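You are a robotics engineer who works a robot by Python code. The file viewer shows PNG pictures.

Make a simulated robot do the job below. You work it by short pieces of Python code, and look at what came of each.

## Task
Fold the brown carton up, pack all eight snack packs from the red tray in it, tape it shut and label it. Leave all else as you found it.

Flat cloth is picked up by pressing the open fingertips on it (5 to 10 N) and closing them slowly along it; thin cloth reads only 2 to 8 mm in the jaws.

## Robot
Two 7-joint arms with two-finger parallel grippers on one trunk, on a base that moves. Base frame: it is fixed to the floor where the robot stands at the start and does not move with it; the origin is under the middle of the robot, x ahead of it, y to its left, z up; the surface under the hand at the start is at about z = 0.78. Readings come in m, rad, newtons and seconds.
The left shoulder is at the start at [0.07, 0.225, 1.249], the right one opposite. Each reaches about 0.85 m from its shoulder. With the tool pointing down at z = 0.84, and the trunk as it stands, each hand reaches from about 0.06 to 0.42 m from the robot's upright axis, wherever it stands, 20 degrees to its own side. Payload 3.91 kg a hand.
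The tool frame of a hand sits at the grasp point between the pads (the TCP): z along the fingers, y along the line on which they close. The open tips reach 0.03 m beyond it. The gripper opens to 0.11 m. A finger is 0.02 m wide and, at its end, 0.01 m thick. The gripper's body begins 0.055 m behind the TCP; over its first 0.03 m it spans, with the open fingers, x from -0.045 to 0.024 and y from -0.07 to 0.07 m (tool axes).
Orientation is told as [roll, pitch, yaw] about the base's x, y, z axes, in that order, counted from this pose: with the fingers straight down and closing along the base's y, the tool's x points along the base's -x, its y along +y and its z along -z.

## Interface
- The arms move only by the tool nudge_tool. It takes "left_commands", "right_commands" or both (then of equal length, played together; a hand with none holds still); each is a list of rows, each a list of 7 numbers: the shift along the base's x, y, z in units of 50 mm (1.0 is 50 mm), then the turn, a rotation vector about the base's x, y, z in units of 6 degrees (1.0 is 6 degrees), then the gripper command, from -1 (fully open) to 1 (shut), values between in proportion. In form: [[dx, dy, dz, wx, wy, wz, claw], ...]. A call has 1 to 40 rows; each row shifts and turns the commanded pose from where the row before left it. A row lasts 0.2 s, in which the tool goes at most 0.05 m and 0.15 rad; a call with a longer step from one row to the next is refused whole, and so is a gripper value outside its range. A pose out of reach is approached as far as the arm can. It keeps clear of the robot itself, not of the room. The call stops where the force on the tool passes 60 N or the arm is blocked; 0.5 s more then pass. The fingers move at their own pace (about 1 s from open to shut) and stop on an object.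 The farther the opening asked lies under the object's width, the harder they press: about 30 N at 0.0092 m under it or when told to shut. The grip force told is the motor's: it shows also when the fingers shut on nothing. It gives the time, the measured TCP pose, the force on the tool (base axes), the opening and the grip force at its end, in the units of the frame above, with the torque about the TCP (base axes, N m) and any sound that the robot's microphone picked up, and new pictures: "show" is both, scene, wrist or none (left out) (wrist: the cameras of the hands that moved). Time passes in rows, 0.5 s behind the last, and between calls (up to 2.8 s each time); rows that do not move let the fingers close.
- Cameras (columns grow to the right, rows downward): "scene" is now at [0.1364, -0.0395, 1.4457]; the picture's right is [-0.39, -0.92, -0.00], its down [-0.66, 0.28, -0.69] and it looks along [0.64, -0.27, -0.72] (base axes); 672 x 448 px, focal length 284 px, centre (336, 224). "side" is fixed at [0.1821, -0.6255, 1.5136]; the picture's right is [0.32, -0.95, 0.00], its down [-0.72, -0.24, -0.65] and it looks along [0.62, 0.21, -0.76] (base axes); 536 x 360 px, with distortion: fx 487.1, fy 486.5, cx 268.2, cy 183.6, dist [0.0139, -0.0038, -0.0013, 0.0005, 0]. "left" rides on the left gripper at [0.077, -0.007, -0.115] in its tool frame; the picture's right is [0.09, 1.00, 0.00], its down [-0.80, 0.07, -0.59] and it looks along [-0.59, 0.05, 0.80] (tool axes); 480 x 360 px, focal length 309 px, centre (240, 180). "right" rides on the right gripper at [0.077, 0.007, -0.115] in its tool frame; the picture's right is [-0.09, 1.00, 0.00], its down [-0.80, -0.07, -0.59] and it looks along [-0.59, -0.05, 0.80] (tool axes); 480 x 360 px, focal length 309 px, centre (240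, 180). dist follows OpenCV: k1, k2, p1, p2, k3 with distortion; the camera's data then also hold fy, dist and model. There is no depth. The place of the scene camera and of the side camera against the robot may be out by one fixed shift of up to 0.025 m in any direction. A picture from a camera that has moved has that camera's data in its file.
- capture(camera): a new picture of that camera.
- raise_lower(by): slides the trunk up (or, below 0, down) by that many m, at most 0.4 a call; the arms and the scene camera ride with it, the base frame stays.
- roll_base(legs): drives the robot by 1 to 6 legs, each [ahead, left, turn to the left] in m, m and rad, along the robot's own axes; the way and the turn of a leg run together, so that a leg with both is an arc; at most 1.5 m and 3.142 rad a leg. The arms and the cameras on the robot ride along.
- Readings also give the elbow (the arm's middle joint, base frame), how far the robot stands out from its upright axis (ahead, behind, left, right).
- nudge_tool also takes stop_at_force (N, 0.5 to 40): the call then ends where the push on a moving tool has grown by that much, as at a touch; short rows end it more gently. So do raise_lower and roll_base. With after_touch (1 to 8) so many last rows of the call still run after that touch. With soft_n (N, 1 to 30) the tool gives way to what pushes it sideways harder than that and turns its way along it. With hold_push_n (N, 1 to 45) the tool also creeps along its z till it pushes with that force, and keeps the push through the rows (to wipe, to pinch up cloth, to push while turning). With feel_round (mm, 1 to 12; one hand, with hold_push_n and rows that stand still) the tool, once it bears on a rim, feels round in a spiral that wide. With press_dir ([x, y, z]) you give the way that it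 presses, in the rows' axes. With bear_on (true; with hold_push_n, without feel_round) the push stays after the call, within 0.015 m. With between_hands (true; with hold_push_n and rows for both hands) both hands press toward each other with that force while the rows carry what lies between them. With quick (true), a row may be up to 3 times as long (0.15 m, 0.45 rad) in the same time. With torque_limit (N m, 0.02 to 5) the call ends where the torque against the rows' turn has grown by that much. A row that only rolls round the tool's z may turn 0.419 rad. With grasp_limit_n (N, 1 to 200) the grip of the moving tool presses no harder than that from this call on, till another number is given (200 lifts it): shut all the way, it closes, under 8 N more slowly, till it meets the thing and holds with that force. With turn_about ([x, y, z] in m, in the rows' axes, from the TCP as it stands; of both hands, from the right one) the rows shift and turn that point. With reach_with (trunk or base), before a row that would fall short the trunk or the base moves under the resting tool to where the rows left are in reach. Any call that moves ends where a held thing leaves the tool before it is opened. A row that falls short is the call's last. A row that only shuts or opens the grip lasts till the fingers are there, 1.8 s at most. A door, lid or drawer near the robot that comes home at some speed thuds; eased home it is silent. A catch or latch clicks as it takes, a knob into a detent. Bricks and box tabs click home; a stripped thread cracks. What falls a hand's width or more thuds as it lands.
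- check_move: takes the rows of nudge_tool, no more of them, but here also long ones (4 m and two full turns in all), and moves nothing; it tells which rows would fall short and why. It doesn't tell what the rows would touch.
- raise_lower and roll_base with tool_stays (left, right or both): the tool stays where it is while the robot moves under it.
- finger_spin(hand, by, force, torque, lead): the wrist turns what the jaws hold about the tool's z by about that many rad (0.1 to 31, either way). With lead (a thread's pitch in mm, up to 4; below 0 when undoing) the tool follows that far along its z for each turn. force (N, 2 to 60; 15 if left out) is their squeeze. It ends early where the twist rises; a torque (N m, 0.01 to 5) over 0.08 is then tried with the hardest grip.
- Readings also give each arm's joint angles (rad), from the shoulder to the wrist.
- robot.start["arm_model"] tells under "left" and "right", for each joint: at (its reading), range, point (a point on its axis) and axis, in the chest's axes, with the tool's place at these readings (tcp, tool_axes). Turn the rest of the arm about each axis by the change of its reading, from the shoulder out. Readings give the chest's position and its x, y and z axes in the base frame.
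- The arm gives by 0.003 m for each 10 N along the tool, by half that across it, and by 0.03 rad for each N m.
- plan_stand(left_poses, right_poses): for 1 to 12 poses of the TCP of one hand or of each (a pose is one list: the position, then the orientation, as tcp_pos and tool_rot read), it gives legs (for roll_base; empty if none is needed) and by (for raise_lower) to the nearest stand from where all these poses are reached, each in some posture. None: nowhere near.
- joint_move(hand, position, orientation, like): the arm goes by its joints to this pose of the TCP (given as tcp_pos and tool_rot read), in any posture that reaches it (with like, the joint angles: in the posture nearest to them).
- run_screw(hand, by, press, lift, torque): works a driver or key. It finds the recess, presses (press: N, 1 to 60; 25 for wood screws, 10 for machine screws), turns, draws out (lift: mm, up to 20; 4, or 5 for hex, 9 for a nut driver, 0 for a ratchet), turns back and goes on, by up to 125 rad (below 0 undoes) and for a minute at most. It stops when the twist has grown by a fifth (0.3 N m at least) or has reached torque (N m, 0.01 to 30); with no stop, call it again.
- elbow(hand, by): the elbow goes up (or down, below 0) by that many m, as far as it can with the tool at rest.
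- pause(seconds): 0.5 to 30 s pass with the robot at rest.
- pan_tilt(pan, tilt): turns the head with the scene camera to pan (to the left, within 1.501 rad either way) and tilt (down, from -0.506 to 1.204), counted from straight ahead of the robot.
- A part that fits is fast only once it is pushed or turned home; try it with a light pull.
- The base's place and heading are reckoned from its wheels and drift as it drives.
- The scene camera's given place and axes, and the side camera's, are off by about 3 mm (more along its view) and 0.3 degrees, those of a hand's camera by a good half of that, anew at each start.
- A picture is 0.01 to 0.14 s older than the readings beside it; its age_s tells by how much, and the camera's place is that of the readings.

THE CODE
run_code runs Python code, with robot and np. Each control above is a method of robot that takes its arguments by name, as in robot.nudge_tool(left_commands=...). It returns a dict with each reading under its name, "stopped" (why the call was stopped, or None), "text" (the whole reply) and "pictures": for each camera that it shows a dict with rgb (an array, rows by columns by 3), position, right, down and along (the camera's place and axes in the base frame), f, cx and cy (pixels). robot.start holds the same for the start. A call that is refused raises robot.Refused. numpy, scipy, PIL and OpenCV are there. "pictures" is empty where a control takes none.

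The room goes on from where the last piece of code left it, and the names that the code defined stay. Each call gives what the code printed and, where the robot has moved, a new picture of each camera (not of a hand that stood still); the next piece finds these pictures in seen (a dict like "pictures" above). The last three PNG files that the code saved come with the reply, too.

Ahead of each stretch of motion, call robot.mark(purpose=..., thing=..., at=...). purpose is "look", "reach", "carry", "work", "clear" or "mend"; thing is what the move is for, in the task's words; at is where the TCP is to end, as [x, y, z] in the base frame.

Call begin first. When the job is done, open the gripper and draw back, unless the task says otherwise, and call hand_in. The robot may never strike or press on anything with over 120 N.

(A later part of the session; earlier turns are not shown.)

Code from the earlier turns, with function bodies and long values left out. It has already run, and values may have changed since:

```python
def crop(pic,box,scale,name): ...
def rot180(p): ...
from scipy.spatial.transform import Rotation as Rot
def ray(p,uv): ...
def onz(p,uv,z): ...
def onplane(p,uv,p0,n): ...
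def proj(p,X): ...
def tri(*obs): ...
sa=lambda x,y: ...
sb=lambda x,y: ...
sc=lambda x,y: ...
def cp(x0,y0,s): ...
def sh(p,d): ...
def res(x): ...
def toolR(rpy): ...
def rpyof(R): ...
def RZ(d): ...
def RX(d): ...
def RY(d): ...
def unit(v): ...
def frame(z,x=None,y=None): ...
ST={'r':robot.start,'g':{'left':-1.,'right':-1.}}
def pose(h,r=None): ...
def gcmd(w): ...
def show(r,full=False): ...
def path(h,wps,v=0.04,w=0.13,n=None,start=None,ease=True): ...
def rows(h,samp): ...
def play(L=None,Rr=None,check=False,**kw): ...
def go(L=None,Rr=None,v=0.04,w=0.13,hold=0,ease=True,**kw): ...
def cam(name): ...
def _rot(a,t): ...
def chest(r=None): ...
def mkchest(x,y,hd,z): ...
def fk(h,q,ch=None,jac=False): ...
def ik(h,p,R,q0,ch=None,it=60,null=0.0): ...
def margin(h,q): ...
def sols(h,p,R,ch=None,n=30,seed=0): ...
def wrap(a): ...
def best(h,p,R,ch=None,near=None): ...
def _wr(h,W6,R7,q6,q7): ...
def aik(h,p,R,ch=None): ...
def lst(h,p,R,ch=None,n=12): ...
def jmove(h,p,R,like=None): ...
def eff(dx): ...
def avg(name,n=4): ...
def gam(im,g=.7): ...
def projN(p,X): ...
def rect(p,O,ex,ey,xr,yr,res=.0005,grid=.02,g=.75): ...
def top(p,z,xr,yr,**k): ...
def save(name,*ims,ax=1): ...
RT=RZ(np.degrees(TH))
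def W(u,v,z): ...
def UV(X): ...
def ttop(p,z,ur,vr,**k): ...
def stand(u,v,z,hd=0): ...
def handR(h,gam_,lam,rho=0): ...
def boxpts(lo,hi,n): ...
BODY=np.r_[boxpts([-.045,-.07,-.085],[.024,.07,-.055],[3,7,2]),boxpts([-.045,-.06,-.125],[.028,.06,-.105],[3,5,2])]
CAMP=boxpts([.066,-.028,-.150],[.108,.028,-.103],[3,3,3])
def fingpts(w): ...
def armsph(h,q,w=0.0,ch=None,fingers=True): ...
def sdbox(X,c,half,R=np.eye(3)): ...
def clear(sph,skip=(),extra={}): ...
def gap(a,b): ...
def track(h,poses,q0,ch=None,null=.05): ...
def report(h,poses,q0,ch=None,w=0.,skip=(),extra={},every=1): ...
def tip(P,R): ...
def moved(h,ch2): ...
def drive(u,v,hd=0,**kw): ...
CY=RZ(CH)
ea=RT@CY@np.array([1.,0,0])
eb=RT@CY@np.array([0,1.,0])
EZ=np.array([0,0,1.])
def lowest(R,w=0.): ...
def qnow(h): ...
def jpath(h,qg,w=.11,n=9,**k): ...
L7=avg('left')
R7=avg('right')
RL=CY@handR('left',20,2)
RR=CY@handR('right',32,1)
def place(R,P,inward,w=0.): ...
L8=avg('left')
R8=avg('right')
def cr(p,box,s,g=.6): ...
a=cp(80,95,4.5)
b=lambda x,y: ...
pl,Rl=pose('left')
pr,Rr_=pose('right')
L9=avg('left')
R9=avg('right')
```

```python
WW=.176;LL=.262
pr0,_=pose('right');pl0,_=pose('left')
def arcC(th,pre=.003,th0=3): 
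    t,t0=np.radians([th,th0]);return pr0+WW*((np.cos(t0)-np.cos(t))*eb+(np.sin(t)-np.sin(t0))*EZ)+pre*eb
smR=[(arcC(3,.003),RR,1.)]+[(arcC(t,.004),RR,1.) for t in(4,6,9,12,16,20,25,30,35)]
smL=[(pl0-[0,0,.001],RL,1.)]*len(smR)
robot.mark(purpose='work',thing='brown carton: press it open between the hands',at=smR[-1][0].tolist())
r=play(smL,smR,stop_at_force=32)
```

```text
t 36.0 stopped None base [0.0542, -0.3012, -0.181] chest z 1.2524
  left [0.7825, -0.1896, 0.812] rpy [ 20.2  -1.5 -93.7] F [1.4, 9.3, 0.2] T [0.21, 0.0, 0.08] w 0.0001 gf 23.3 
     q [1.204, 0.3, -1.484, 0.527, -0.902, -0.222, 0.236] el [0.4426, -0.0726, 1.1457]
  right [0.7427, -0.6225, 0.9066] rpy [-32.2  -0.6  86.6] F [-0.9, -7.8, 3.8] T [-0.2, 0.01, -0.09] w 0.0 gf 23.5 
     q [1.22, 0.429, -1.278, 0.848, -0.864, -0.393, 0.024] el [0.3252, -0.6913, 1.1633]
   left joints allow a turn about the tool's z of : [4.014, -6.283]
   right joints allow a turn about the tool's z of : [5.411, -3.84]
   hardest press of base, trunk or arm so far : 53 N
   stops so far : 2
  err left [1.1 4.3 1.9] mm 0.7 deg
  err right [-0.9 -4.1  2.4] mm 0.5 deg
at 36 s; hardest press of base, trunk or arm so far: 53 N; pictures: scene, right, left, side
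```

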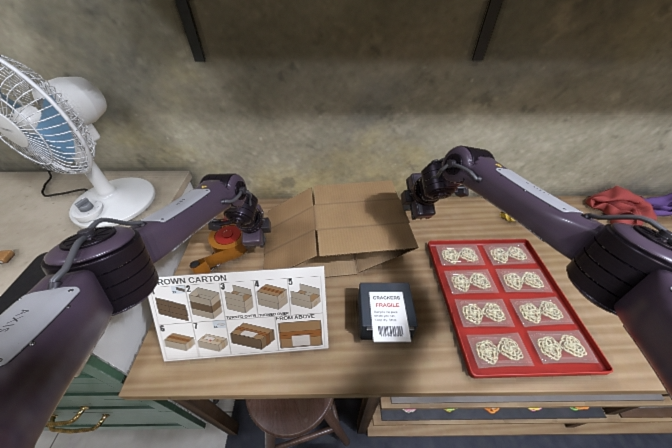

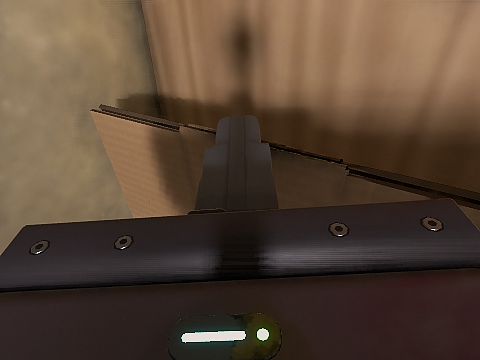

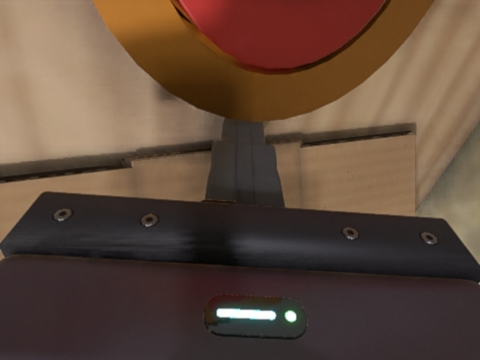

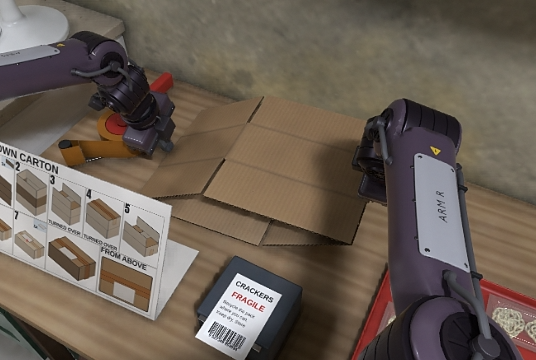

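```python
Anow=W(.805,-.054,.78)
def wallgap(h,p,R,A,th):
    n=np.cos(np.radians(th))*EZ+np.sin(np.radians(th))*eb;t=-np.cos(np.radians(th))*eb+np.sin(np.radians(th))*EZ
    X=np.r_[BODY,CAMP]@R.T+p;X=np.r_[X,[p-.19*R[:,2]-.054*n,p-.145*R[:,2]-.045*n]];k=((X-A)@t<WW)
    return round(float(((X-A)@n)[k].min()),3)
def ramp(x,a,b): f=np.clip((x-a)/(b-a),0,1);return f*f*(3-2*f)
def openpose(th):
    s=(-.10*eb-.02*ea)*ramp(th,35,75)
    Rl=CY@handR('left',20,2+46*ramp(th,45,100));Rr=CY@handR('right',32,1-16*ramp(th,50,100))
    pl=place(Rl,Anow+s+EZ*.001*ramp(th,35,50)+.003*ea,-eb)
    cpt=arcC(th,.004)+.018*RR[:,2]+.01*eb+s-EZ*.006*ramp(th,35,90)
    pr=cpt-.018*Rr[:,2]+.01*Rr[:,0]
    return (pl,Rl),(pr,Rr),Anow+s
print(pose('left')[0],openpose(35)[0][0],pose('right')[0],openpose(35)[1][0])
ths=np.arange(40,116,5)
tl=report('left',[openpose(t)[0] for t in ths],qnow('left'),skip=('table',),every=2)
tr=report('right',[openpose(t)[1] for t in ths],qnow('right'),every=3)
print([(t,wallgap('left',*openpose(t)[0],openpose(t)[2],t),round(armsph('left',q[0])[:-56,2].min(),3)) for t,q in zip(ths,tl)])
```

```text
[ 0.7825 -0.1896  0.812 ] [ 0.7853 -0.189   0.8123] [ 0.7427 -0.6225  0.9066] [ 0.7437 -0.6184  0.9041]
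   left 0 [ 1.21  0.3  -1.48  0.54 -0.91 -0.22  0.24] e0.000 m0.50 (0.02, 'gun')
   left 2 [ 1.21  0.28 -1.47  0.57 -0.92 -0.24  0.27] e0.000 m0.54 (0.044, 'gun')
   left 4 [ 1.18  0.31 -1.43  0.65 -0.88 -0.18  0.27] e0.000 m0.58 (0.047, 'gun')
   left 6 [ 1.14  0.35 -1.37  0.67 -0.83 -0.02  0.22] e0.000 m0.64 (0.023, 'gun')
   left 8 [ 1.11  0.35 -1.33  0.55 -0.8   0.26  0.11] e0.000 m0.52 (-0.0, 'gun')
   left 10 [ 1.13  0.2  -1.47  0.25 -0.74  0.62  0.09] e0.000 m0.21 (-0.019, 'gun')
   left 12 [ 1.13  0.17 -1.65  0.18 -0.58  0.83  0.25] e0.000 m0.14 (-0.025, 'gun')
   left 14 [ 1.13  0.17 -1.65  0.18 -0.58  0.83  0.25] e0.000 m0.14 (-0.025, 'gun')
   left 15 [ 1.13  0.17 -1.65  0.18 -0.58  0.83  0.25] e0.000 m0.14 (-0.025, 'gun')
   right 0 [ 1.23  0.44 -1.26  0.89 -0.9  -0.41  0.05] e0.000 m0.57 (0.105, 'table')
   right 3 [ 1.26  0.5  -1.24  0.99 -0.97 -0.44  0.1 ] e0.000 m0.49 (0.127, 'tray')
   right 6 [ 1.29  0.52 -1.24  1.07 -1.05 -0.55  0.19] e0.000 m0.42 (0.142, 'tray')
   right 9 [ 1.32  0.39 -1.27  1.04 -1.14 -0.72  0.33] e0.000 m0.32 (0.149, 'shelf')
   right 12 [ 1.33  0.24 -1.29  0.96 -1.19 -0.81  0.42] e0.000 m0.28 (0.147, 'card')
   right 15 [ 1.32  0.13 -1.31  0.88 -1.16 -0.84  0.44] e0.000 m0.30 (0.117, 'card')
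[(np.int64(40), 0.027, np.float64(0.839)), (np.int64(45), 0.021, np.float64(0.84)), (np.int64(50), 0.017, np.float64(0.84)), (np.int64(55), 0.016, np.float64(0.839)), (np.int64(60), 0.018, np.float64(0.837)), (np.int64(65), 0.021, np.float64(0.834)), (np.int64(70), 0.025, np.float64(0.83)), (np.int64(75), 0.028, np.float64(0.825)), (np.int64(80), 0.032, np.float64(0.82)), (np.int64(85), 0.034, np.float64(0.813)), (np.int64(90), 0.019, np.float64(0.801)), (np.int64(95), 0.014, np.float64(0.793)), (np.int64(100), 0.005, np.float64(0.79)), (np.int64(105), -0.006, np.float64(0.79)), (np.int64(110), -0.016, np.float64(0.79)), (np.int64(115), -0.027, np.float64(0.79))]
at 36 s; hardest press of base, trunk or arm so far: 53 N; pictures: none, as the robot has not moved
```

```python
def openpose(th):
    s=(-.135*eb-.03*ea)*ramp(th,35,85)
    Rl=CY@handR('left',20+10*ramp(th,45,90),2+39*ramp(th,45,100),-15*ramp(th,45,100));Rr=CY@handR('right',32,1-16*ramp(th,50,100))
    pl=place(Rl,Anow+s+EZ*.001*ramp(th,35,50)+.001*ea,-eb)
    cpt=arcC(th,.004)+.018*RR[:,2]+.01*eb+s-EZ*.006*ramp(th,35,90)
    pr=cpt-.018*Rr[:,2]+.01*Rr[:,0]
    return (pl,Rl),(pr,Rr),Anow+s
ths=np.arange(40,101,5)
tl=report('left',[openpose(t)[0] for t in ths],qnow('left'),skip=('table',),every=2)
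tr=report('right',[openpose(t)[1] for t in ths],qnow('right'),every=3)
print([(int(t),wallgap('left',*openpose(t)[0],openpose(t)[2],t),round(float(armsph('left',q[0])[:-56,2].min()),3),clear(armsph('left',q[0]),('table','gun','gun2'))) for t,q in zip(ths,tl)])
```

```text
left 0 [ 1.21  0.32 -1.48  0.56 -0.91 -0.23  0.24] e0.000 m0.53 (0.02, 'gun')
   left 2 [ 1.2   0.31 -1.47  0.62 -0.91 -0.26  0.28] e0.000 m0.55 (0.042, 'gun')
   left 4 [ 1.17  0.37 -1.45  0.79 -0.84 -0.25  0.28] e0.000 m0.63 (0.05, 'gun')
   left 6 [ 1.11  0.44 -1.44  0.93 -0.7  -0.17  0.21] e0.000 m0.77 (0.031, 'gun')
   left 8 [ 1.06  0.48 -1.44  0.97 -0.56 -0.02  0.09] e0.000 m0.88 (0.013, 'gun')
   left 10 [ 1.03  0.5  -1.44  0.93 -0.48  0.16 -0.01] e0.000 m0.90 (0.004, 'gun')
   left 12 [ 1.02  0.49 -1.44  0.89 -0.46  0.25 -0.05] e0.000 m0.86 (-0.004, 'gun')
   right 0 [ 1.23  0.44 -1.26  0.89 -0.9  -0.41  0.05] e0.000 m0.57 (0.105, 'table')
   right 3 [ 1.26  0.5  -1.24  0.99 -0.98 -0.44  0.1 ] e0.000 m0.49 (0.128, 'tray')
   right 6 [ 1.28  0.55 -1.24  1.09 -1.05 -0.54  0.18] e0.000 m0.42 (0.138, 'tray')
   right 9 [ 1.31  0.49 -1.26  1.12 -1.14 -0.69  0.31] e0.000 m0.33 (0.151, 'tray')
   right 12 [ 1.32  0.35 -1.28  1.06 -1.2  -0.8   0.41] e0.000 m0.27 (0.148, 'disp')
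[(40, 0.027, 0.839, (0.094, 'handle')), (45, 0.021, 0.84, (0.102, 'handle')), (50, 0.017, 0.84, (0.099, 'card')), (55, 0.015, 0.837, (0.092, 'card')), (60, 0.016, 0.834, (0.083, 'card')), (65, 0.018, 0.829, (0.073, 'card')), (70, 0.022, 0.823, (0.063, 'card')), (75, 0.027, 0.816, (0.056, 'card')), (80, 0.021, 0.809, (0.048, 'card')), (85, 0.016, 0.803, (0.04, 'card')), (90, 0.01, 0.798, (0.034, 'card')), (95, 0.002, 0.795, (0.03, 'card')), (100, -0.008, 0.794, (0.029, 'card'))]
at 36 s; hardest press of base, trunk or arm so far: 53 N; pictures: none, as the robot has not moved
```

```python
def openpose(th):
    s=(-.135*eb-.03*ea)*ramp(th,35,85)
    Rl=CY@handR('left',20+8*ramp(th,45,90),2+32*ramp(th,45,90),-5*ramp(th,45,90));Rr=CY@handR('right',32,1-12*ramp(th,50,90))
    pl=place(Rl,Anow+s+EZ*.001*ramp(th,35,50)+.001*ea,-eb)
    cpt=arcC(th,.004)+.018*RR[:,2]+.01*eb+s-EZ*.006*ramp(th,35,90)
    pr=cpt-.018*Rr[:,2]+.01*Rr[:,0]
    return (pl,Rl),(pr,Rr),Anow+s
ths=np.r_[37,np.arange(40,91,3.5),92]
tl=report('left',[openpose(t)[0] for t in ths],qnow('left'),skip=('table',),every=8)
print(wallgap('left',*openpose(92)[0],openpose(92)[2],92))
smL=[(*openpose(t)[0],1.) for t in ths];smR=[(*openpose(t)[1],1.) for t in ths]
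smL+=[smL[-1]]*3;smR+=[smR[-1]]*3
play(smL,smR,check=True)
robot.mark(purpose='work',thing='brown carton: press it open between the hands',at=smR[-1][0].tolist())
r=play(smL,smR)
```

```text
left 0 [ 1.21  0.32 -1.48  0.56 -0.91 -0.22  0.24] e0.000 m0.52 (0.018, 'gun')
   left 8 [ 1.14  0.4  -1.42  0.83 -0.79 -0.19  0.27] e0.000 m0.67 (0.039, 'gun')
   left 16 [ 1.03  0.47 -1.38  0.91 -0.58  0.08  0.12] e0.000 m0.87 (0.01, 'gun')
0.008
every row is in reach
t 40.0 stopped None base [0.0541, -0.3012, -0.181] chest z 1.2533
  left [0.7401, -0.3013, 0.8116] rpy [  35.   -26.1 -115.5] F [0.1, 14.8, 0.7] T [0.22, -0.01, 0.2] w 0.0001 gf 23.3 
     q [1.016, 0.449, -1.356, 0.857, -0.583, 0.084, 0.086] el [0.4139, -0.0216, 1.1099]
  right [0.7149, -0.5875, 0.994] rpy [-34.6   7.9  80.7] F [-0.7, -0.5, 32.6] T [0.11, -0.45, 0.05] w 0.0 gf 23.1 
     q [1.307, 0.45, -1.236, 1.133, -1.134, -0.714, 0.332] el [0.3285, -0.6943, 1.184]
   left_mean force : [1.3, 14.32, 0.85]
   right_mean force : [-0.42, -0.81, 33.03]
   left joints allow a turn about the tool's z of : [4.014, -4.712]
   right joints allow a turn about the tool's z of : [5.411, -4.014]
   hardest press of base, trunk or arm so far : 53 N
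   stops so far : 2
  err left [-0.1  6.9 -1.5] mm 0.8 deg
  err right [ 0.8  9.7 19.5] mm 2.6 deg
at 40 s; hardest press of base, trunk or arm so far: 53 N; pictures: scene, right, left, side
```

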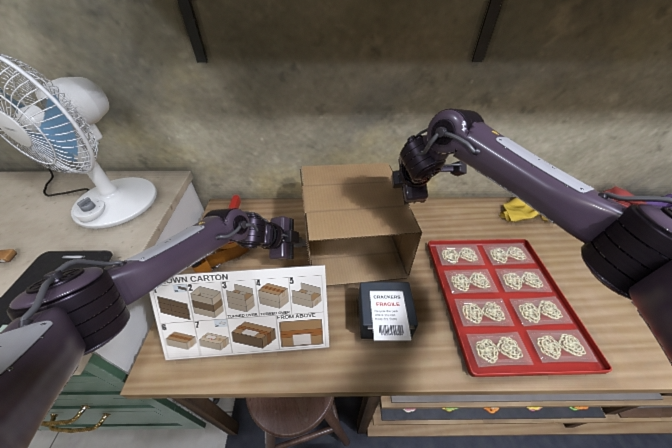

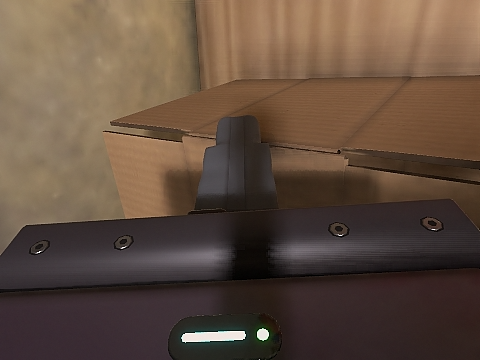

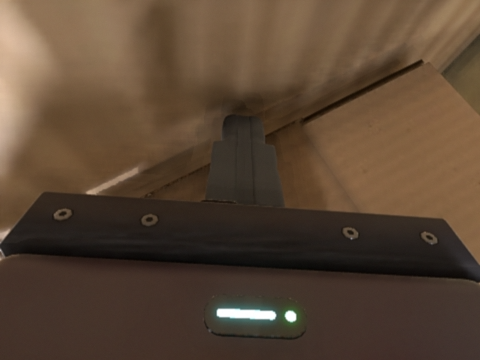

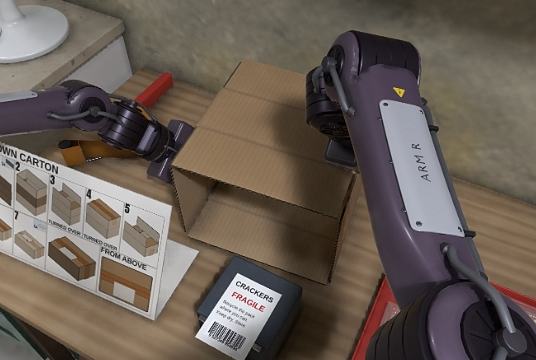

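```python
r=robot.capture(camera='scene');print(r['text'])
S10=avg('scene');D10=avg('side')
save('a.png',cr(S10,(270,150,440,295),6,.7))
save('b.png',cr(D10,(150,50,380,295),4,.7))
```

```text
taken
at 40 s; hardest press of base, trunk or arm so far: 53 N; pictures: a.png, b.png
```

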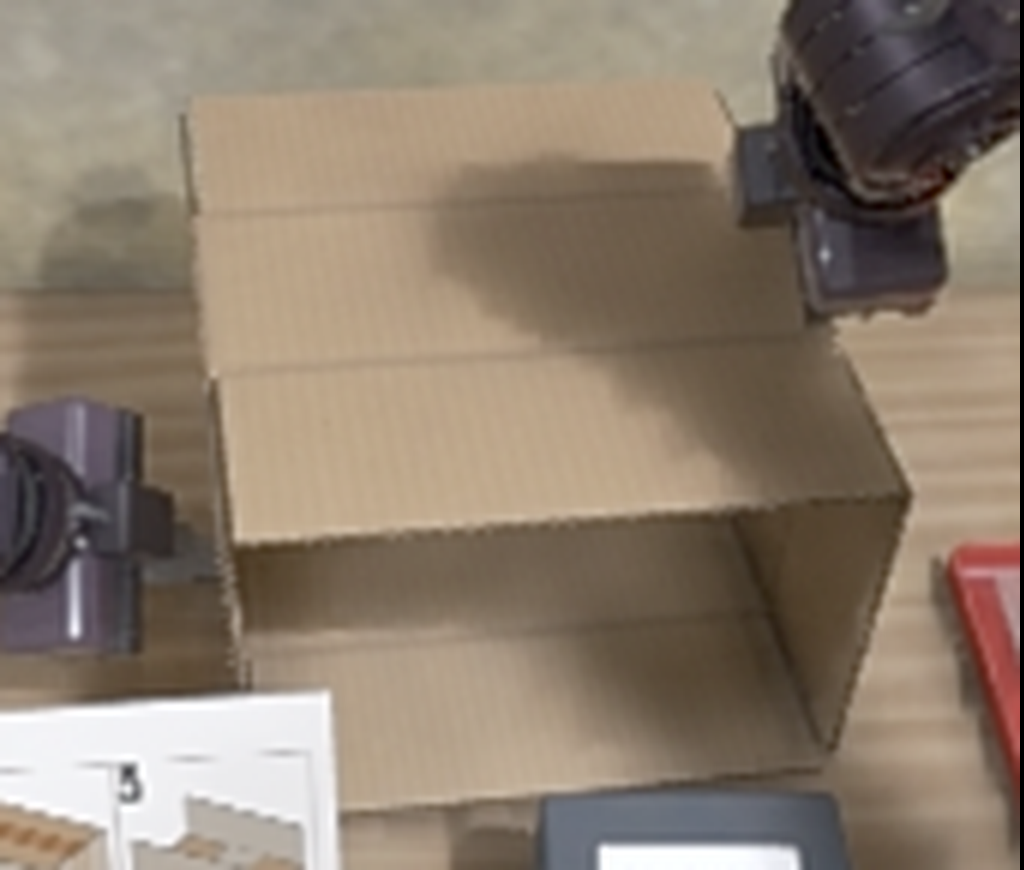

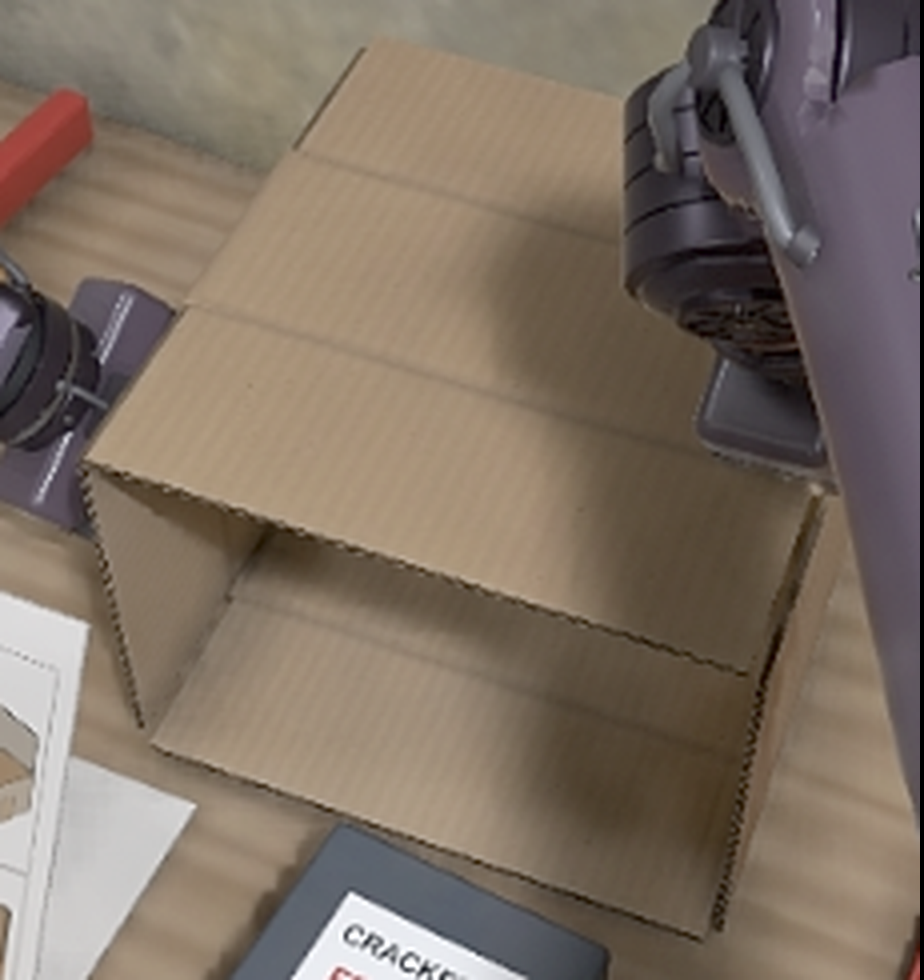

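```python
a=cp(270,150,6);b=cp(150,50,4)
K={}
for k,o in{'B near':[(S10,a(236,544)),(D10,b(88,461))],'C near':[(S10,a(905,493)),(D10,b(750,674))],'D near':[(S10,a(822,769)),(D10,b(703,939))],'B far':[(S10,a(191,98)),(D10,b(376,37))],'B crease n':[(S10,a(214,377)),(D10,b(186,305))],'B crease f':[(S10,a(196,213)),(D10,b(297,151))],'Cs near':[(S10,a(913,495)),(D10,b(763,688))]}.items():
    X,e=tri(*o);K[k]=X;print(k,UV(X),e)
for k,u_ in(('A near',b(152,745)),('D near',b(703,939))):print(k,UV(onz(D10,u_,.781)))
print('D near scene',UV(onz(S10,a(822,769),.781)))
d=K['C near']-K['D near'];print('theta',np.degrees(np.arctan2(d[2],-d@eb)),np.linalg.norm(d),np.linalg.norm(K['B near']-K['C near']),np.linalg.norm(K['B near']-K['B far']))
print(UV(pose('right')[0]+.03*pose('right')[1][:,2]),UV(pose('left')[0]+.03*pose('left')[1][:,2]))
```

```text
B near [ 0.6498 -0.2157  0.9736] [0.0003, 0.0003]
C near [ 0.6867 -0.4646  0.9626] [0.0004, 0.0004]
D near [ 0.6849 -0.4653  0.782 ] [0.0, 0.0]
B far [ 0.9259 -0.174   0.975 ] [0.0005, 0.0005]
B crease n [ 0.7352 -0.2007  0.9753] [0.0004, 0.0004]
B crease f [ 0.8434 -0.1836  0.9711] [0.0005, 0.0005]
Cs near [ 0.6885 -0.4694  0.9577] [0.0017, 0.0017]
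A near [ 0.6553 -0.2109  0.781 ]
D near [ 0.6855 -0.4651  0.781 ]
D near scene [ 0.6856 -0.4656  0.781 ]
theta 90.15506371320292 0.18059868041366817 0.2518804968654314 0.27926866597701333
[ 0.8271 -0.4504  0.9695] [ 0.7964 -0.1763  0.7895]
at 40 s; hardest press of base, trunk or arm so far: 53 N; pictures: none, as the robot has not moved
```

```python
r=show(robot.pause(seconds=0.6))
```

```text
t 40.6 stopped None base [0.0541, -0.3012, -0.181] chest z 1.2533
  left [0.74, -0.3017, 0.8116] rpy [  35.   -26.1 -115.5] F [0.6, 13.4, -0.3] T [0.2, -0.02, 0.18] w 0.0001 gf 23.5 
     q [1.016, 0.447, -1.356, 0.857, -0.581, 0.084, 0.086] el [0.4139, -0.0216, 1.1099]
  right [0.7149, -0.5873, 0.994] rpy [-34.5   7.8  80.7] F [-2.2, -1.1, 33.6] T [0.14, -0.46, 0.03] w 0.0 gf 23.2 
     q [1.307, 0.452, -1.234, 1.134, -1.133, -0.712, 0.332] el [0.3285, -0.6943, 1.184]
   left_mean force : [1.47, 14.2, 0.27]
   right_mean force : [-1.01, -0.71, 32.62]
   hardest press of base, trunk or arm so far : 53 N
   stops so far : 2
at 41 s; hardest press of base, trunk or arm so far: 53 N; pictures: scene, side
```

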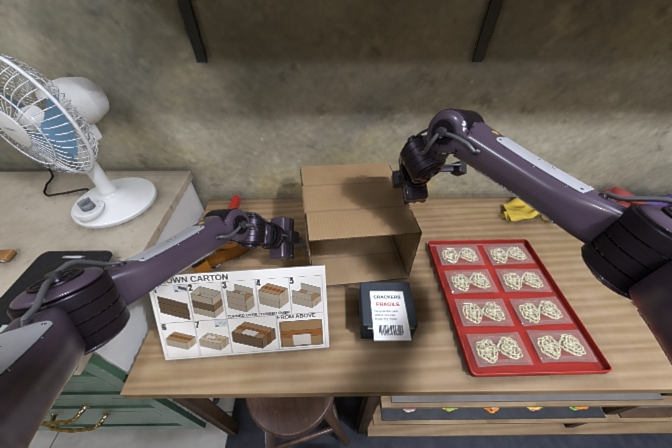

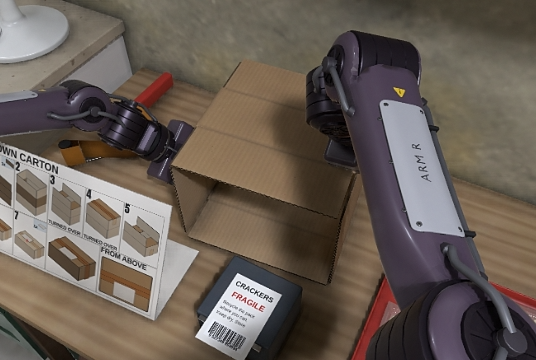

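```python
pl,Rl=pose('left')
RL2=CY@handR('left',38,32,0)
wp=[(pl+.008*eb+.003*EZ,Rl),(pl+.014*eb+.05*EZ,Rl),tip(W(.78,-.10,.895),RL2)]
sm=path('left',wp,v=.02)
t=report('left',[s[:2] for s in sm],qnow('left'),skip=('table',))
play(sm,check=True)
robot.mark(purpose='reach',thing='brown carton, left wall',at=sm[-1][0].tolist())
r=play(sm)
```

```text
left 0 [ 1.02  0.49 -1.35  0.93 -0.59  0.06  0.1 ] e0.000 m0.87 (0.007, 'gun')
   left 1 [ 1.03  0.53 -1.33  0.99 -0.63  0.04  0.12] e0.000 m0.84 (0.018, 'gun')
   left 2 [ 1.06  0.57 -1.32  1.05 -0.66  0.02  0.15] e0.000 m0.81 (0.035, 'gun')
   left 3 [ 1.05  0.63 -1.3   1.13 -0.66 -0.    0.16] e0.000 m0.81 (0.049, 'gun')
   left 4 [ 1.04  0.7  -1.28  1.21 -0.64 -0.02  0.17] e0.000 m0.83 (0.06, 'card')
   left 5 [ 1.03  0.76 -1.26  1.29 -0.62 -0.04  0.18] e0.000 m0.85 (0.057, 'card')
   left 6 [ 1.02  0.82 -1.25  1.36 -0.6  -0.05  0.19] e0.000 m0.87 (0.054, 'card')
   left 7 [ 1.01  0.85 -1.24  1.39 -0.59 -0.06  0.2 ] e0.000 m0.88 (0.054, 'card')
every row is in reach
t 43.3 stopped None base [0.0541, -0.3012, -0.181] chest z 1.2529
  left [0.7341, -0.2354, 0.9151] rpy [  42.9  -25.6 -116.3] F [0.8, 0.7, 0.7] T [0.01, -0.02, 0.01] w 0.0001 gf 24.2 
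     q [1.026, 0.824, -1.264, 1.347, -0.578, -0.016, 0.188] el [0.3841, 0.075, 1.1444]
  right [0.7152, -0.5899, 0.9944] rpy [-34.5   7.7  80.7] F [-0.9, -0.6, 33.0] T [0.1, -0.44, 0.04] w 0.0 gf 23.3 
     q [1.307, 0.452, -1.234, 1.134, -1.134, -0.712, 0.332] el [0.3305, -0.6969, 1.1837]
   left joints allow a turn about the tool's z of : [3.84, -4.189]
   hardest press of base, trunk or arm so far : 53 N
   stops so far : 2
  err left [  0.  -11.8   0.1] mm 1.8 deg
at 43 s; hardest press of base, trunk or arm so far: 53 N; pictures: scene, left, side
```

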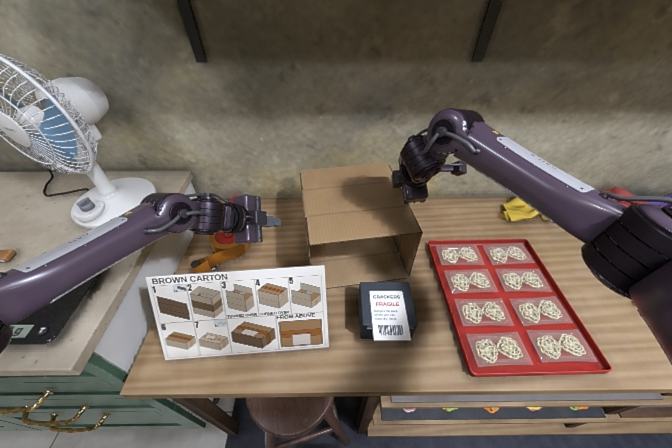

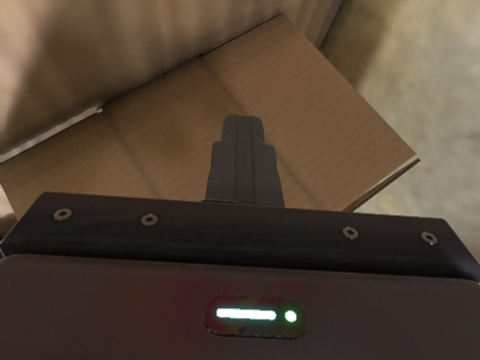

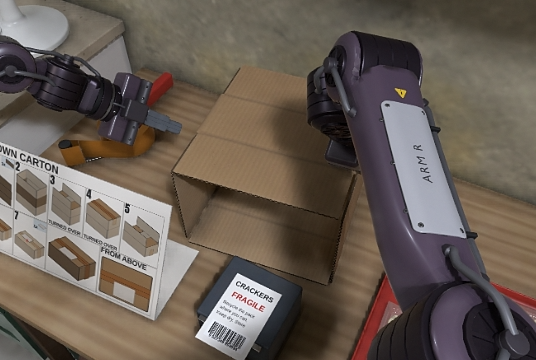

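```python
ST['c']={'left':pose('left'),'right':(smR[-1][0]+arcC(35,.004)-np.array([0.7427,-0.6225,0.9066]),smR[-1][1]@toolR(np.radians([-32.2,-.6,86.6])).T@RR)}
def cmd(h): return ST['c'][h]
def sync(*hs):
    for h in hs or('left','right'): ST['c'][h]=pose(h)
def rows(h,samp):
    p,R=cmd(h);out=[]
    for q,Q,g in samp:
        out.append([*((q-p)/.05),*(Rot.from_matrix(Q@R.T).as_rotvec()/np.radians(6)),float(np.clip(g,-1,1))]);p,R=q,Q
    return [[float(x) for x in r] for r in out]
_path=path
def path(h,wps,v=0.04,w=0.13,n=None,start=None,ease=True): return _path(h,wps,v,w,n,start or (*cmd(h),ST['g'][h]),ease)
SKIP={'left joints allow a turn about the tool\'s z of','right joints allow a turn about the tool\'s z of','hardest press of base, trunk or arm so far','stops so far'}
def Ft(h,r=None):
    r=r or ST['r'];return (np.array(r.get(h+'_mean force',r[h+'_force']))@RT).round(1)
def show(r,full=False):
    ST['r']=r
    print('t',r['clock'],'stopped',r['stopped'],'| base',r['robot x, y, heading'],'chest z',r['chest position'][2])
    for h in ('left','right'):
        p,R=pose(h);print(' ',h,'uvz',UV(p),'z',(R[:,2]@RT).round(2),'F',Ft(h),'T',(np.array(r[h+'_wrist_torque'])@RT).round(2),'w',r[h+'_grip_width'],'gf',r[h+'_grip_force'],'q',np.round(r[h+'_joint angles'],2))
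    for k in r:
        if k not in robot.start and k not in SKIP and 'mean force' not in k and not k.startswith('stopped'): print('  ',k,':',r[k])
    return r
def play(L=None,Rr=None,check=False,**kw):
    sm={h:s for h,s in (('left',L),('right',Rr)) if s}
    n=max(len(s) for s in sm.values())
    sm={h:s+[s[-1]]*(n-len(s)) for h,s in sm.items()}
    args={h+'_commands':rows(h,s) for h,s in sm.items()}
    if check:
        r=robot.check_move(**args);print(r['text']);return r
    r=robot.nudge_tool(**args,**kw);show(r)
    for h,s in sm.items():
        ST['g'][h]=s[-1][2];p,R=pose(h)
        print('  dev',h,np.round((p-s[-1][0])@RT*1000,1),'mm',round(np.degrees(Rot.from_matrix(R@s[-1][1].T).magnitude()),1),'deg')
        free=np.linalg.norm(r[h+'_force'])<2.5 and np.linalg.norm(p-s[-1][0])>.004
        ST['c'][h]=pose(h) if(r['stopped'] or free or any('out of reach' in k for k in r)) else s[-1][:2]
    return r
def jmove(h,p,R,like=None):
    kw={} if like is None else {'like':[float(x) for x in like]}
    r=show(robot.joint_move(hand=h,position=[float(x) for x in p],orientation=[float(x) for x in rpyof(R)],**kw));sync(h);return r
def trunk(by,**k):
    r=show(robot.raise_lower(by=by,**k));sync();return r
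def mark(purpose,thing,at): robot.mark(purpose=purpose,thing=thing,at=[float(x) for x in at])
print(cmd('right')[0]-pose('right')[0])
S11=avg('scene');D11=avg('side')
save('a.png',cr(S11,(290,220,430,295),7,.7),cr(D11,(160,155,360,295),5,.7),ax=0)
```

```text
[-0.0002 -0.0032 -0.0222]
at 43 s; hardest press of base, trunk or arm so far: 53 N; pictures: a.png
```

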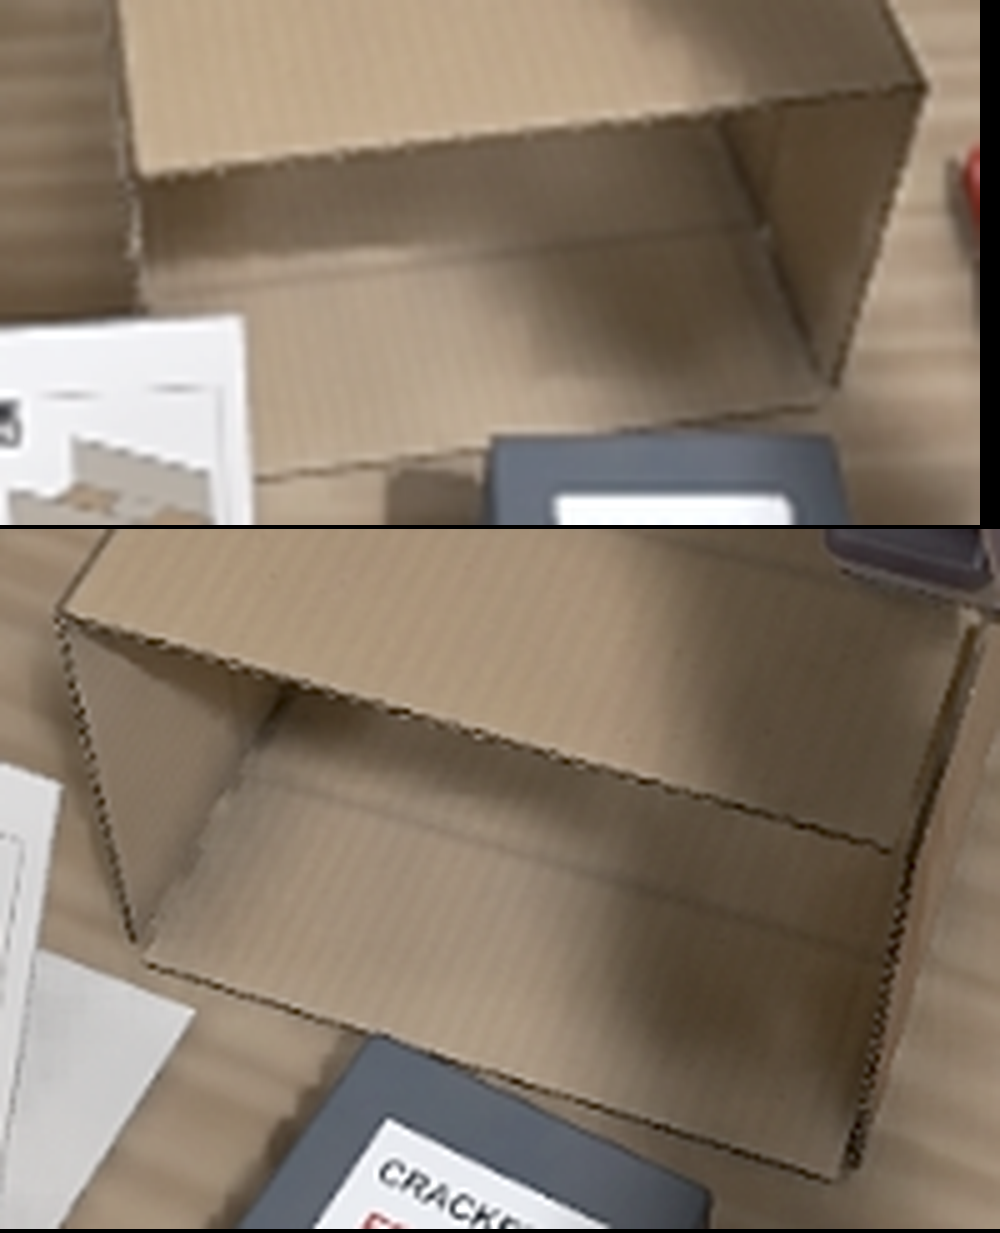

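```python
a=cp(290,220,7);b=lambda x,y:cp(160,155,5)(x,y-529)
K={}
for k,o in{'B':[(S11,a(141,180)),(D11,b(63,612))],'C':[(S11,a(918,88)),(D11,b(890,852))],'D':[(S11,a(818,404)),(D11,b(838,1182))],'Ds':[(S11,a(836,388)),(D11,b(853,1170))],'Cs':[(S11,a(927,90)),(D11,b(905,868))]}.items():
    X,e=tri(*o);K[k]=X;print(k,UV(X),e)
K['A']=onz(D11,b(146,963),.781);print('A',UV(K['A']))
e=unit((K['B']-K['C'])*[1,1,0]);print('heading',np.degrees(np.arctan2(-UV(e)[0],UV(e)[1])))
for p,q in(('B','A'),('C','D'),('Cs','Ds')):
    d=K[p]-K[q];print('theta',np.degrees(np.arctan2(d[2],-d@e)),np.linalg.norm(d))
```

```text
B [ 0.6453 -0.218   0.9636] [0.0015, 0.0015]
C [ 0.6853 -0.466   0.9623] [0.0002, 0.0002]
D [ 0.6889 -0.4675  0.7763] [0.0007, 0.0007]
Ds [ 0.688  -0.472   0.7891] [0.0005, 0.0005]
Cs [ 0.6868 -0.4704  0.9581] [0.0014, 0.0014]
A [ 0.6466 -0.2195  0.781 ]
heading 9.152600945503414
theta 90.54434239596222 0.1826251439257423
theta 90.65732452512694 0.18606431755047015
theta 90.5853195663432 0.16903553466659407
at 43 s; hardest press of base, trunk or arm so far: 53 N; pictures: none, as the robot has not moved
```

```python
CH=9.1;CY=RZ(CH);ea=RT@CY@np.array([1.,0,0]);eb=RT@CY@np.array([0,1.,0]);WW=.18
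pm,Rm=pose('right');pc,Rc=cmd('right')
base=pm+(pc-pm)*.38
def over(d): t=np.radians(d);return base+WW*(np.sin(t)*eb+(np.cos(t)-1)*EZ)
sm=[((pc+base)/2,Rc,1.)]+[(over(d),Rc,1.) for d in(0,2,5,9,13,17,20,21,21,21,21)]
play(None,sm,check=True)
mark('work','brown carton: bend the corner creases past square',sm[-1][0])
r=play(None,sm)
```

```text
every row is in reach
t 45.7 stopped None | base [0.0542, -0.3011, -0.181] chest z 1.253
  left uvz [ 0.7659 -0.0983  0.9147] z [ 0.57 -0.49 -0.66] F [-0.3 -0.2  0. ] T [-0.    0.02  0.01] w 0.0001 gf 23.3 q [ 1.03  0.83 -1.26  1.36 -0.58 -0.02  0.19]
  right uvz [ 0.8021 -0.3829  0.9817] z [ 0.55 -0.1  -0.83] F [ 1.9  3.1 10. ] T [ 0.14 -0.19  0.06] w 0.0 gf 23.8 q [ 1.32  0.3  -1.27  1.08 -1.18 -0.76  0.44]
  dev right [1.4 4.3 7.7] mm 1.6 deg
at 46 s; hardest press of base, trunk or arm so far: 53 N; pictures: scene, right, side
```

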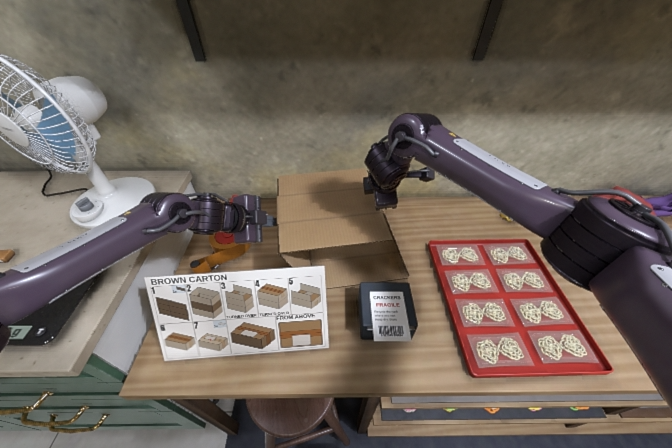

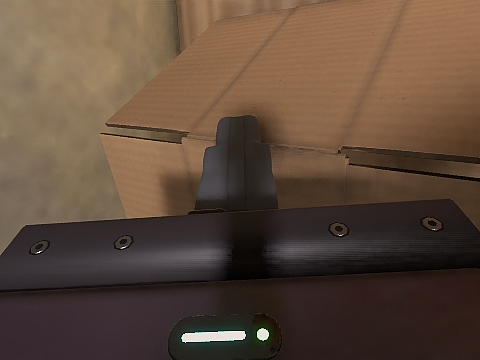

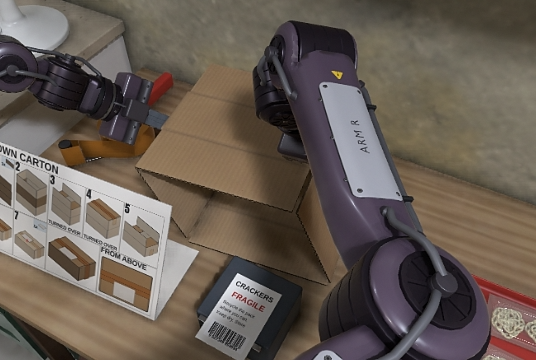

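```python
sm=[(over(d)+EZ*e,Rc,1.) for d,e in((19,0),(15,.001),(11,.002),(7,.003),(3,.004),(1,.004),(0,.004),(0,.004),(0,.004),(0,.004),(0,.004))]
mark('work','brown carton: back to square',sm[-1][0])
r=play(None,sm);F=np.array(r['right_mean force']);print(F@ea,F@eb,F[2])
```

```text
t 48.0 stopped None | base [0.0541, -0.3012, -0.181] chest z 1.2512
  left uvz [ 0.7668 -0.0988  0.9152] z [ 0.57 -0.49 -0.66] F [0.  0.1 0.2] T [0.02 0.02 0.02] w 0.0001 gf 23.5 q [ 1.03  0.83 -1.26  1.36 -0.58 -0.02  0.19]
  right uvz [ 0.8111 -0.4487  0.9952] z [ 0.55 -0.11 -0.83] F [0.3 0.1 6.6] T [ 0.03 -0.06 -0.01] w 0.0 gf 23.8 q [ 1.33  0.44 -1.24  1.11 -1.18 -0.7   0.35]
  dev right [0.2 2.2 5.3] mm 1.0 deg
0.29942180337130186 0.027323683241419608 6.65
at 48 s; hardest press of base, trunk or arm so far: 53 N; pictures: scene, right, side
```

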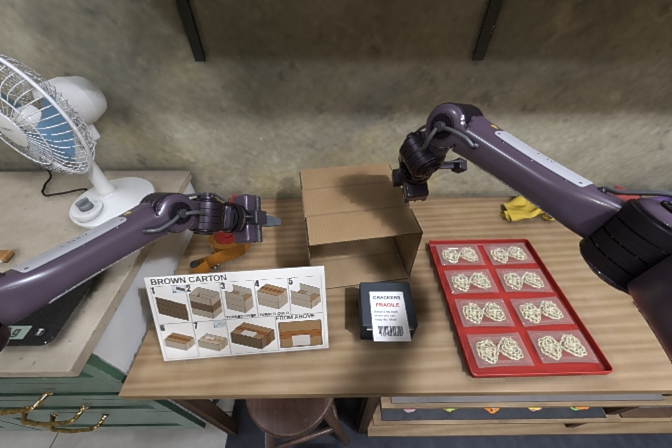

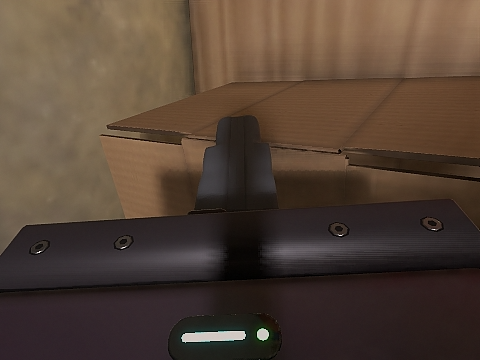

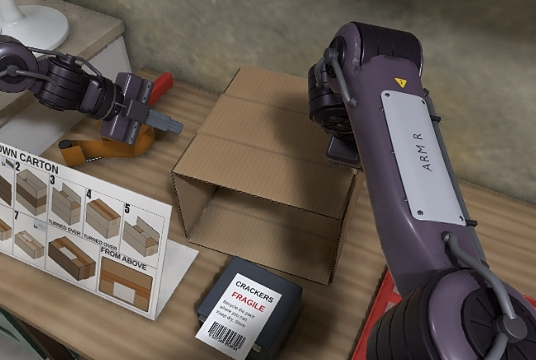

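```python
import time
def gunsph():
    o=[]
    for w in(-.013,.013):
        o+=[[0,0,w,.013],[.012,.018,w,.011],[.03,.04,w,.011],[.045,.07,w,.011],[.03,.008,w-.008,.008]]
        for t in np.linspace(0,2*np.pi,10,endpoint=False): o.append([.1045+.039*np.cos(t),.059+.039*np.sin(t),w*1.1,.016])
    for h in np.linspace(.175,.275,6): o.append([h,.035,0,.019])
    return np.array(o)
GS=gunsph()
def gunR(d,al):
    """columns h,s,w for travel direction d and handle elevation al"""
    a=np.radians(al);h=np.cos(a)*d+np.sin(a)*EZ;s=-np.sin(a)*d+np.cos(a)*EZ;return np.c_[h,s,np.cross(s,h)]
def gunpts(P,G): return np.c_[GS[:,0:1]*G[:,0]+GS[:,1:2]*G[:,1]+GS[:,2:3]*G[:,2]+P,GS[:,3]]
def guntool(P,G,beta,flip=1,hg=.182):
    b=np.radians(beta);z=-np.cos(b)*G[:,2]+np.sin(b)*G[:,0]
    return P+hg*G[:,0]+.035*G[:,1],frame(z,x=-flip*G[:,0])
def thin(s): return np.r_[s[:18],s[18::3]]
def cands(h,p,R,ch,n=4,mm=.22):
    Q,m,E=aik(h,p,R,ch);k=(m>mm)&(Q[:,3]>.45)&(Q[:,1]>.1)&(Q[:,1]<1.35)
    if not k.any(): return []
    Q=Q[k];o=np.argsort(E[k][:,2]);return [Q[i] for i in o[np.unique(np.linspace(0,len(o)-1,n).astype(int))]]
def evalcase(gh,beta,vb,hd,cz,uc,vc,psi,z0,phase,rng,ntry=14):
    hh='right' if gh=='left' else 'left';ch=stand(.108,vb,cz,hd)
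    d=RT@RZ(-psi)@np.array([0,1.,0]);l=np.cross(d,EZ);Cc=W(uc,vc,z0)
    box={'box':([uc,vc,(z0+.78)/2],[.09,.131,(z0-.78)/2],RZ(-psi))}
    keys=[(-.143,-.045,88),(-.06,.012,85)] if phase==1 else [(0.0,.012,60),(.143,-.045,48)]
    GA=[]
    for s,z,al in keys:
        P=Cc+s*d+z*EZ;G=gunR(d,al);gp=gunpts(P,G);c0=clear(gp,('gun','gun2','handle'))[0]
        L_=[]
        for q in cands(gh,*guntool(P,G,beta,1),ch):
            sp=armsph(gh,q,.02,ch);L_.append((min(c0,clear(sp,('gun','gun2','handle'),box)[0]),np.r_[thin(sp),gp[::2]]))
        if not L_: return -1,None
        GA.append(L_)
    best_=(-1,None)
    for _ in range(ntry):
        g,la,ro=rng.uniform(0,80),rng.uniform(-10,70),rng.choice([0,90,-90,180])
        s,o=(rng.uniform(.02,.12),0) if phase==1 else (rng.uniform(-.12,.05),rng.choice([-.06,.06]))
        R=handR(hh,g,la,ro);p=Cc+s*d+o*l+.005*EZ-.03*R[:,2]
        for q in cands(hh,p,R,ch,3):
            sp=armsph(hh,q,0,ch);c=clear(sp[:-56],('gun','gun2','handle'),box)[0]+.02
            if c<best_[0]: continue
            sp=thin(sp)
            for L_ in GA: c=min(c,max(min(a+.02,gap(sp,b)) for a,b in L_))
            if c>best_[0]: best_=(round(c,3),(round(g),round(la),int(ro),round(s,2),o,q.round(2)))
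    return best_
rng=np.random.default_rng(0);t=time.time()
for gh,beta,psi,vb,hd in[('left',10,0,-.29,0),('left',-35,0,-.29,0),('left',10,40,-.29,0),('left',10,40,-.4,15),('right',10,0,-.29,0),('right',10,-35,-.29,0),('right',-35,0,-.29,0)]:
    print(gh,beta,psi,vb,hd,[evalcase(gh,beta,vb,hd,1.33,.78,-.29,psi,.97,ph,rng,40) for ph in(1,2)],round(time.time()-t))
```

```text
left 10 0 -0.29 0 [(-1, None), (0.051, (36, 54, -90, -0.11, np.float64(-0.06), array([ 1.56,  0.76, -2.34,  1.4 ,  0.27,  0.47, -0.87])))] 1
left -35 0 -0.29 0 [(-1, None), (0.078, (73, 0, -90, -0.11, np.float64(-0.06), array([ 0.24,  0.45, -0.95,  1.7 ,  0.74, -0.58, -2.73])))] 1
left 10 40 -0.29 0 [(-0.031, (37, 13, -90, 0.04, 0, array([ 1.19,  0.2 , -1.34,  1.07, -0.76, -0.59, -1.2 ]))), (-1, None)] 2
left 10 40 -0.4 15 [(0.009, (5, 52, -90, 0.06, 0, array([ 1.44,  0.22, -2.33,  0.63,  0.19,  0.76,  0.  ]))), (-1, None)] 3
right 10 0 -0.29 0 [(0.041, (0, 48, 180, 0.09, 0, array([ 1.41,  0.25, -1.98,  0.48, -0.7 ,  1.06, -2.47]))), (-1, None)] 3
right 10 -35 -0.29 0 [(0.04, (22, 35, 180, 0.04, 0, array([ 1.14,  0.51, -1.25,  1.19, -0.9 ,  0.  , -2.78]))), (0.009, (14, 28, 0, 0.01, np.float64(0.06), array([ 1.61,  0.15, -2.32,  0.76, -0.38,  0.66,  1.07])))] 5
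right -35 0 -0.29 0 [(0.086, (19, 60, 90, 0.11, 0, array([ 1.38,  0.5 , -2.2 ,  0.78,  0.29,  0.97,  2.67]))), (-1, None)] 5
at 48 s; hardest press of base, trunk or arm so far: 53 N; pictures: none, as the robot has not moved
```

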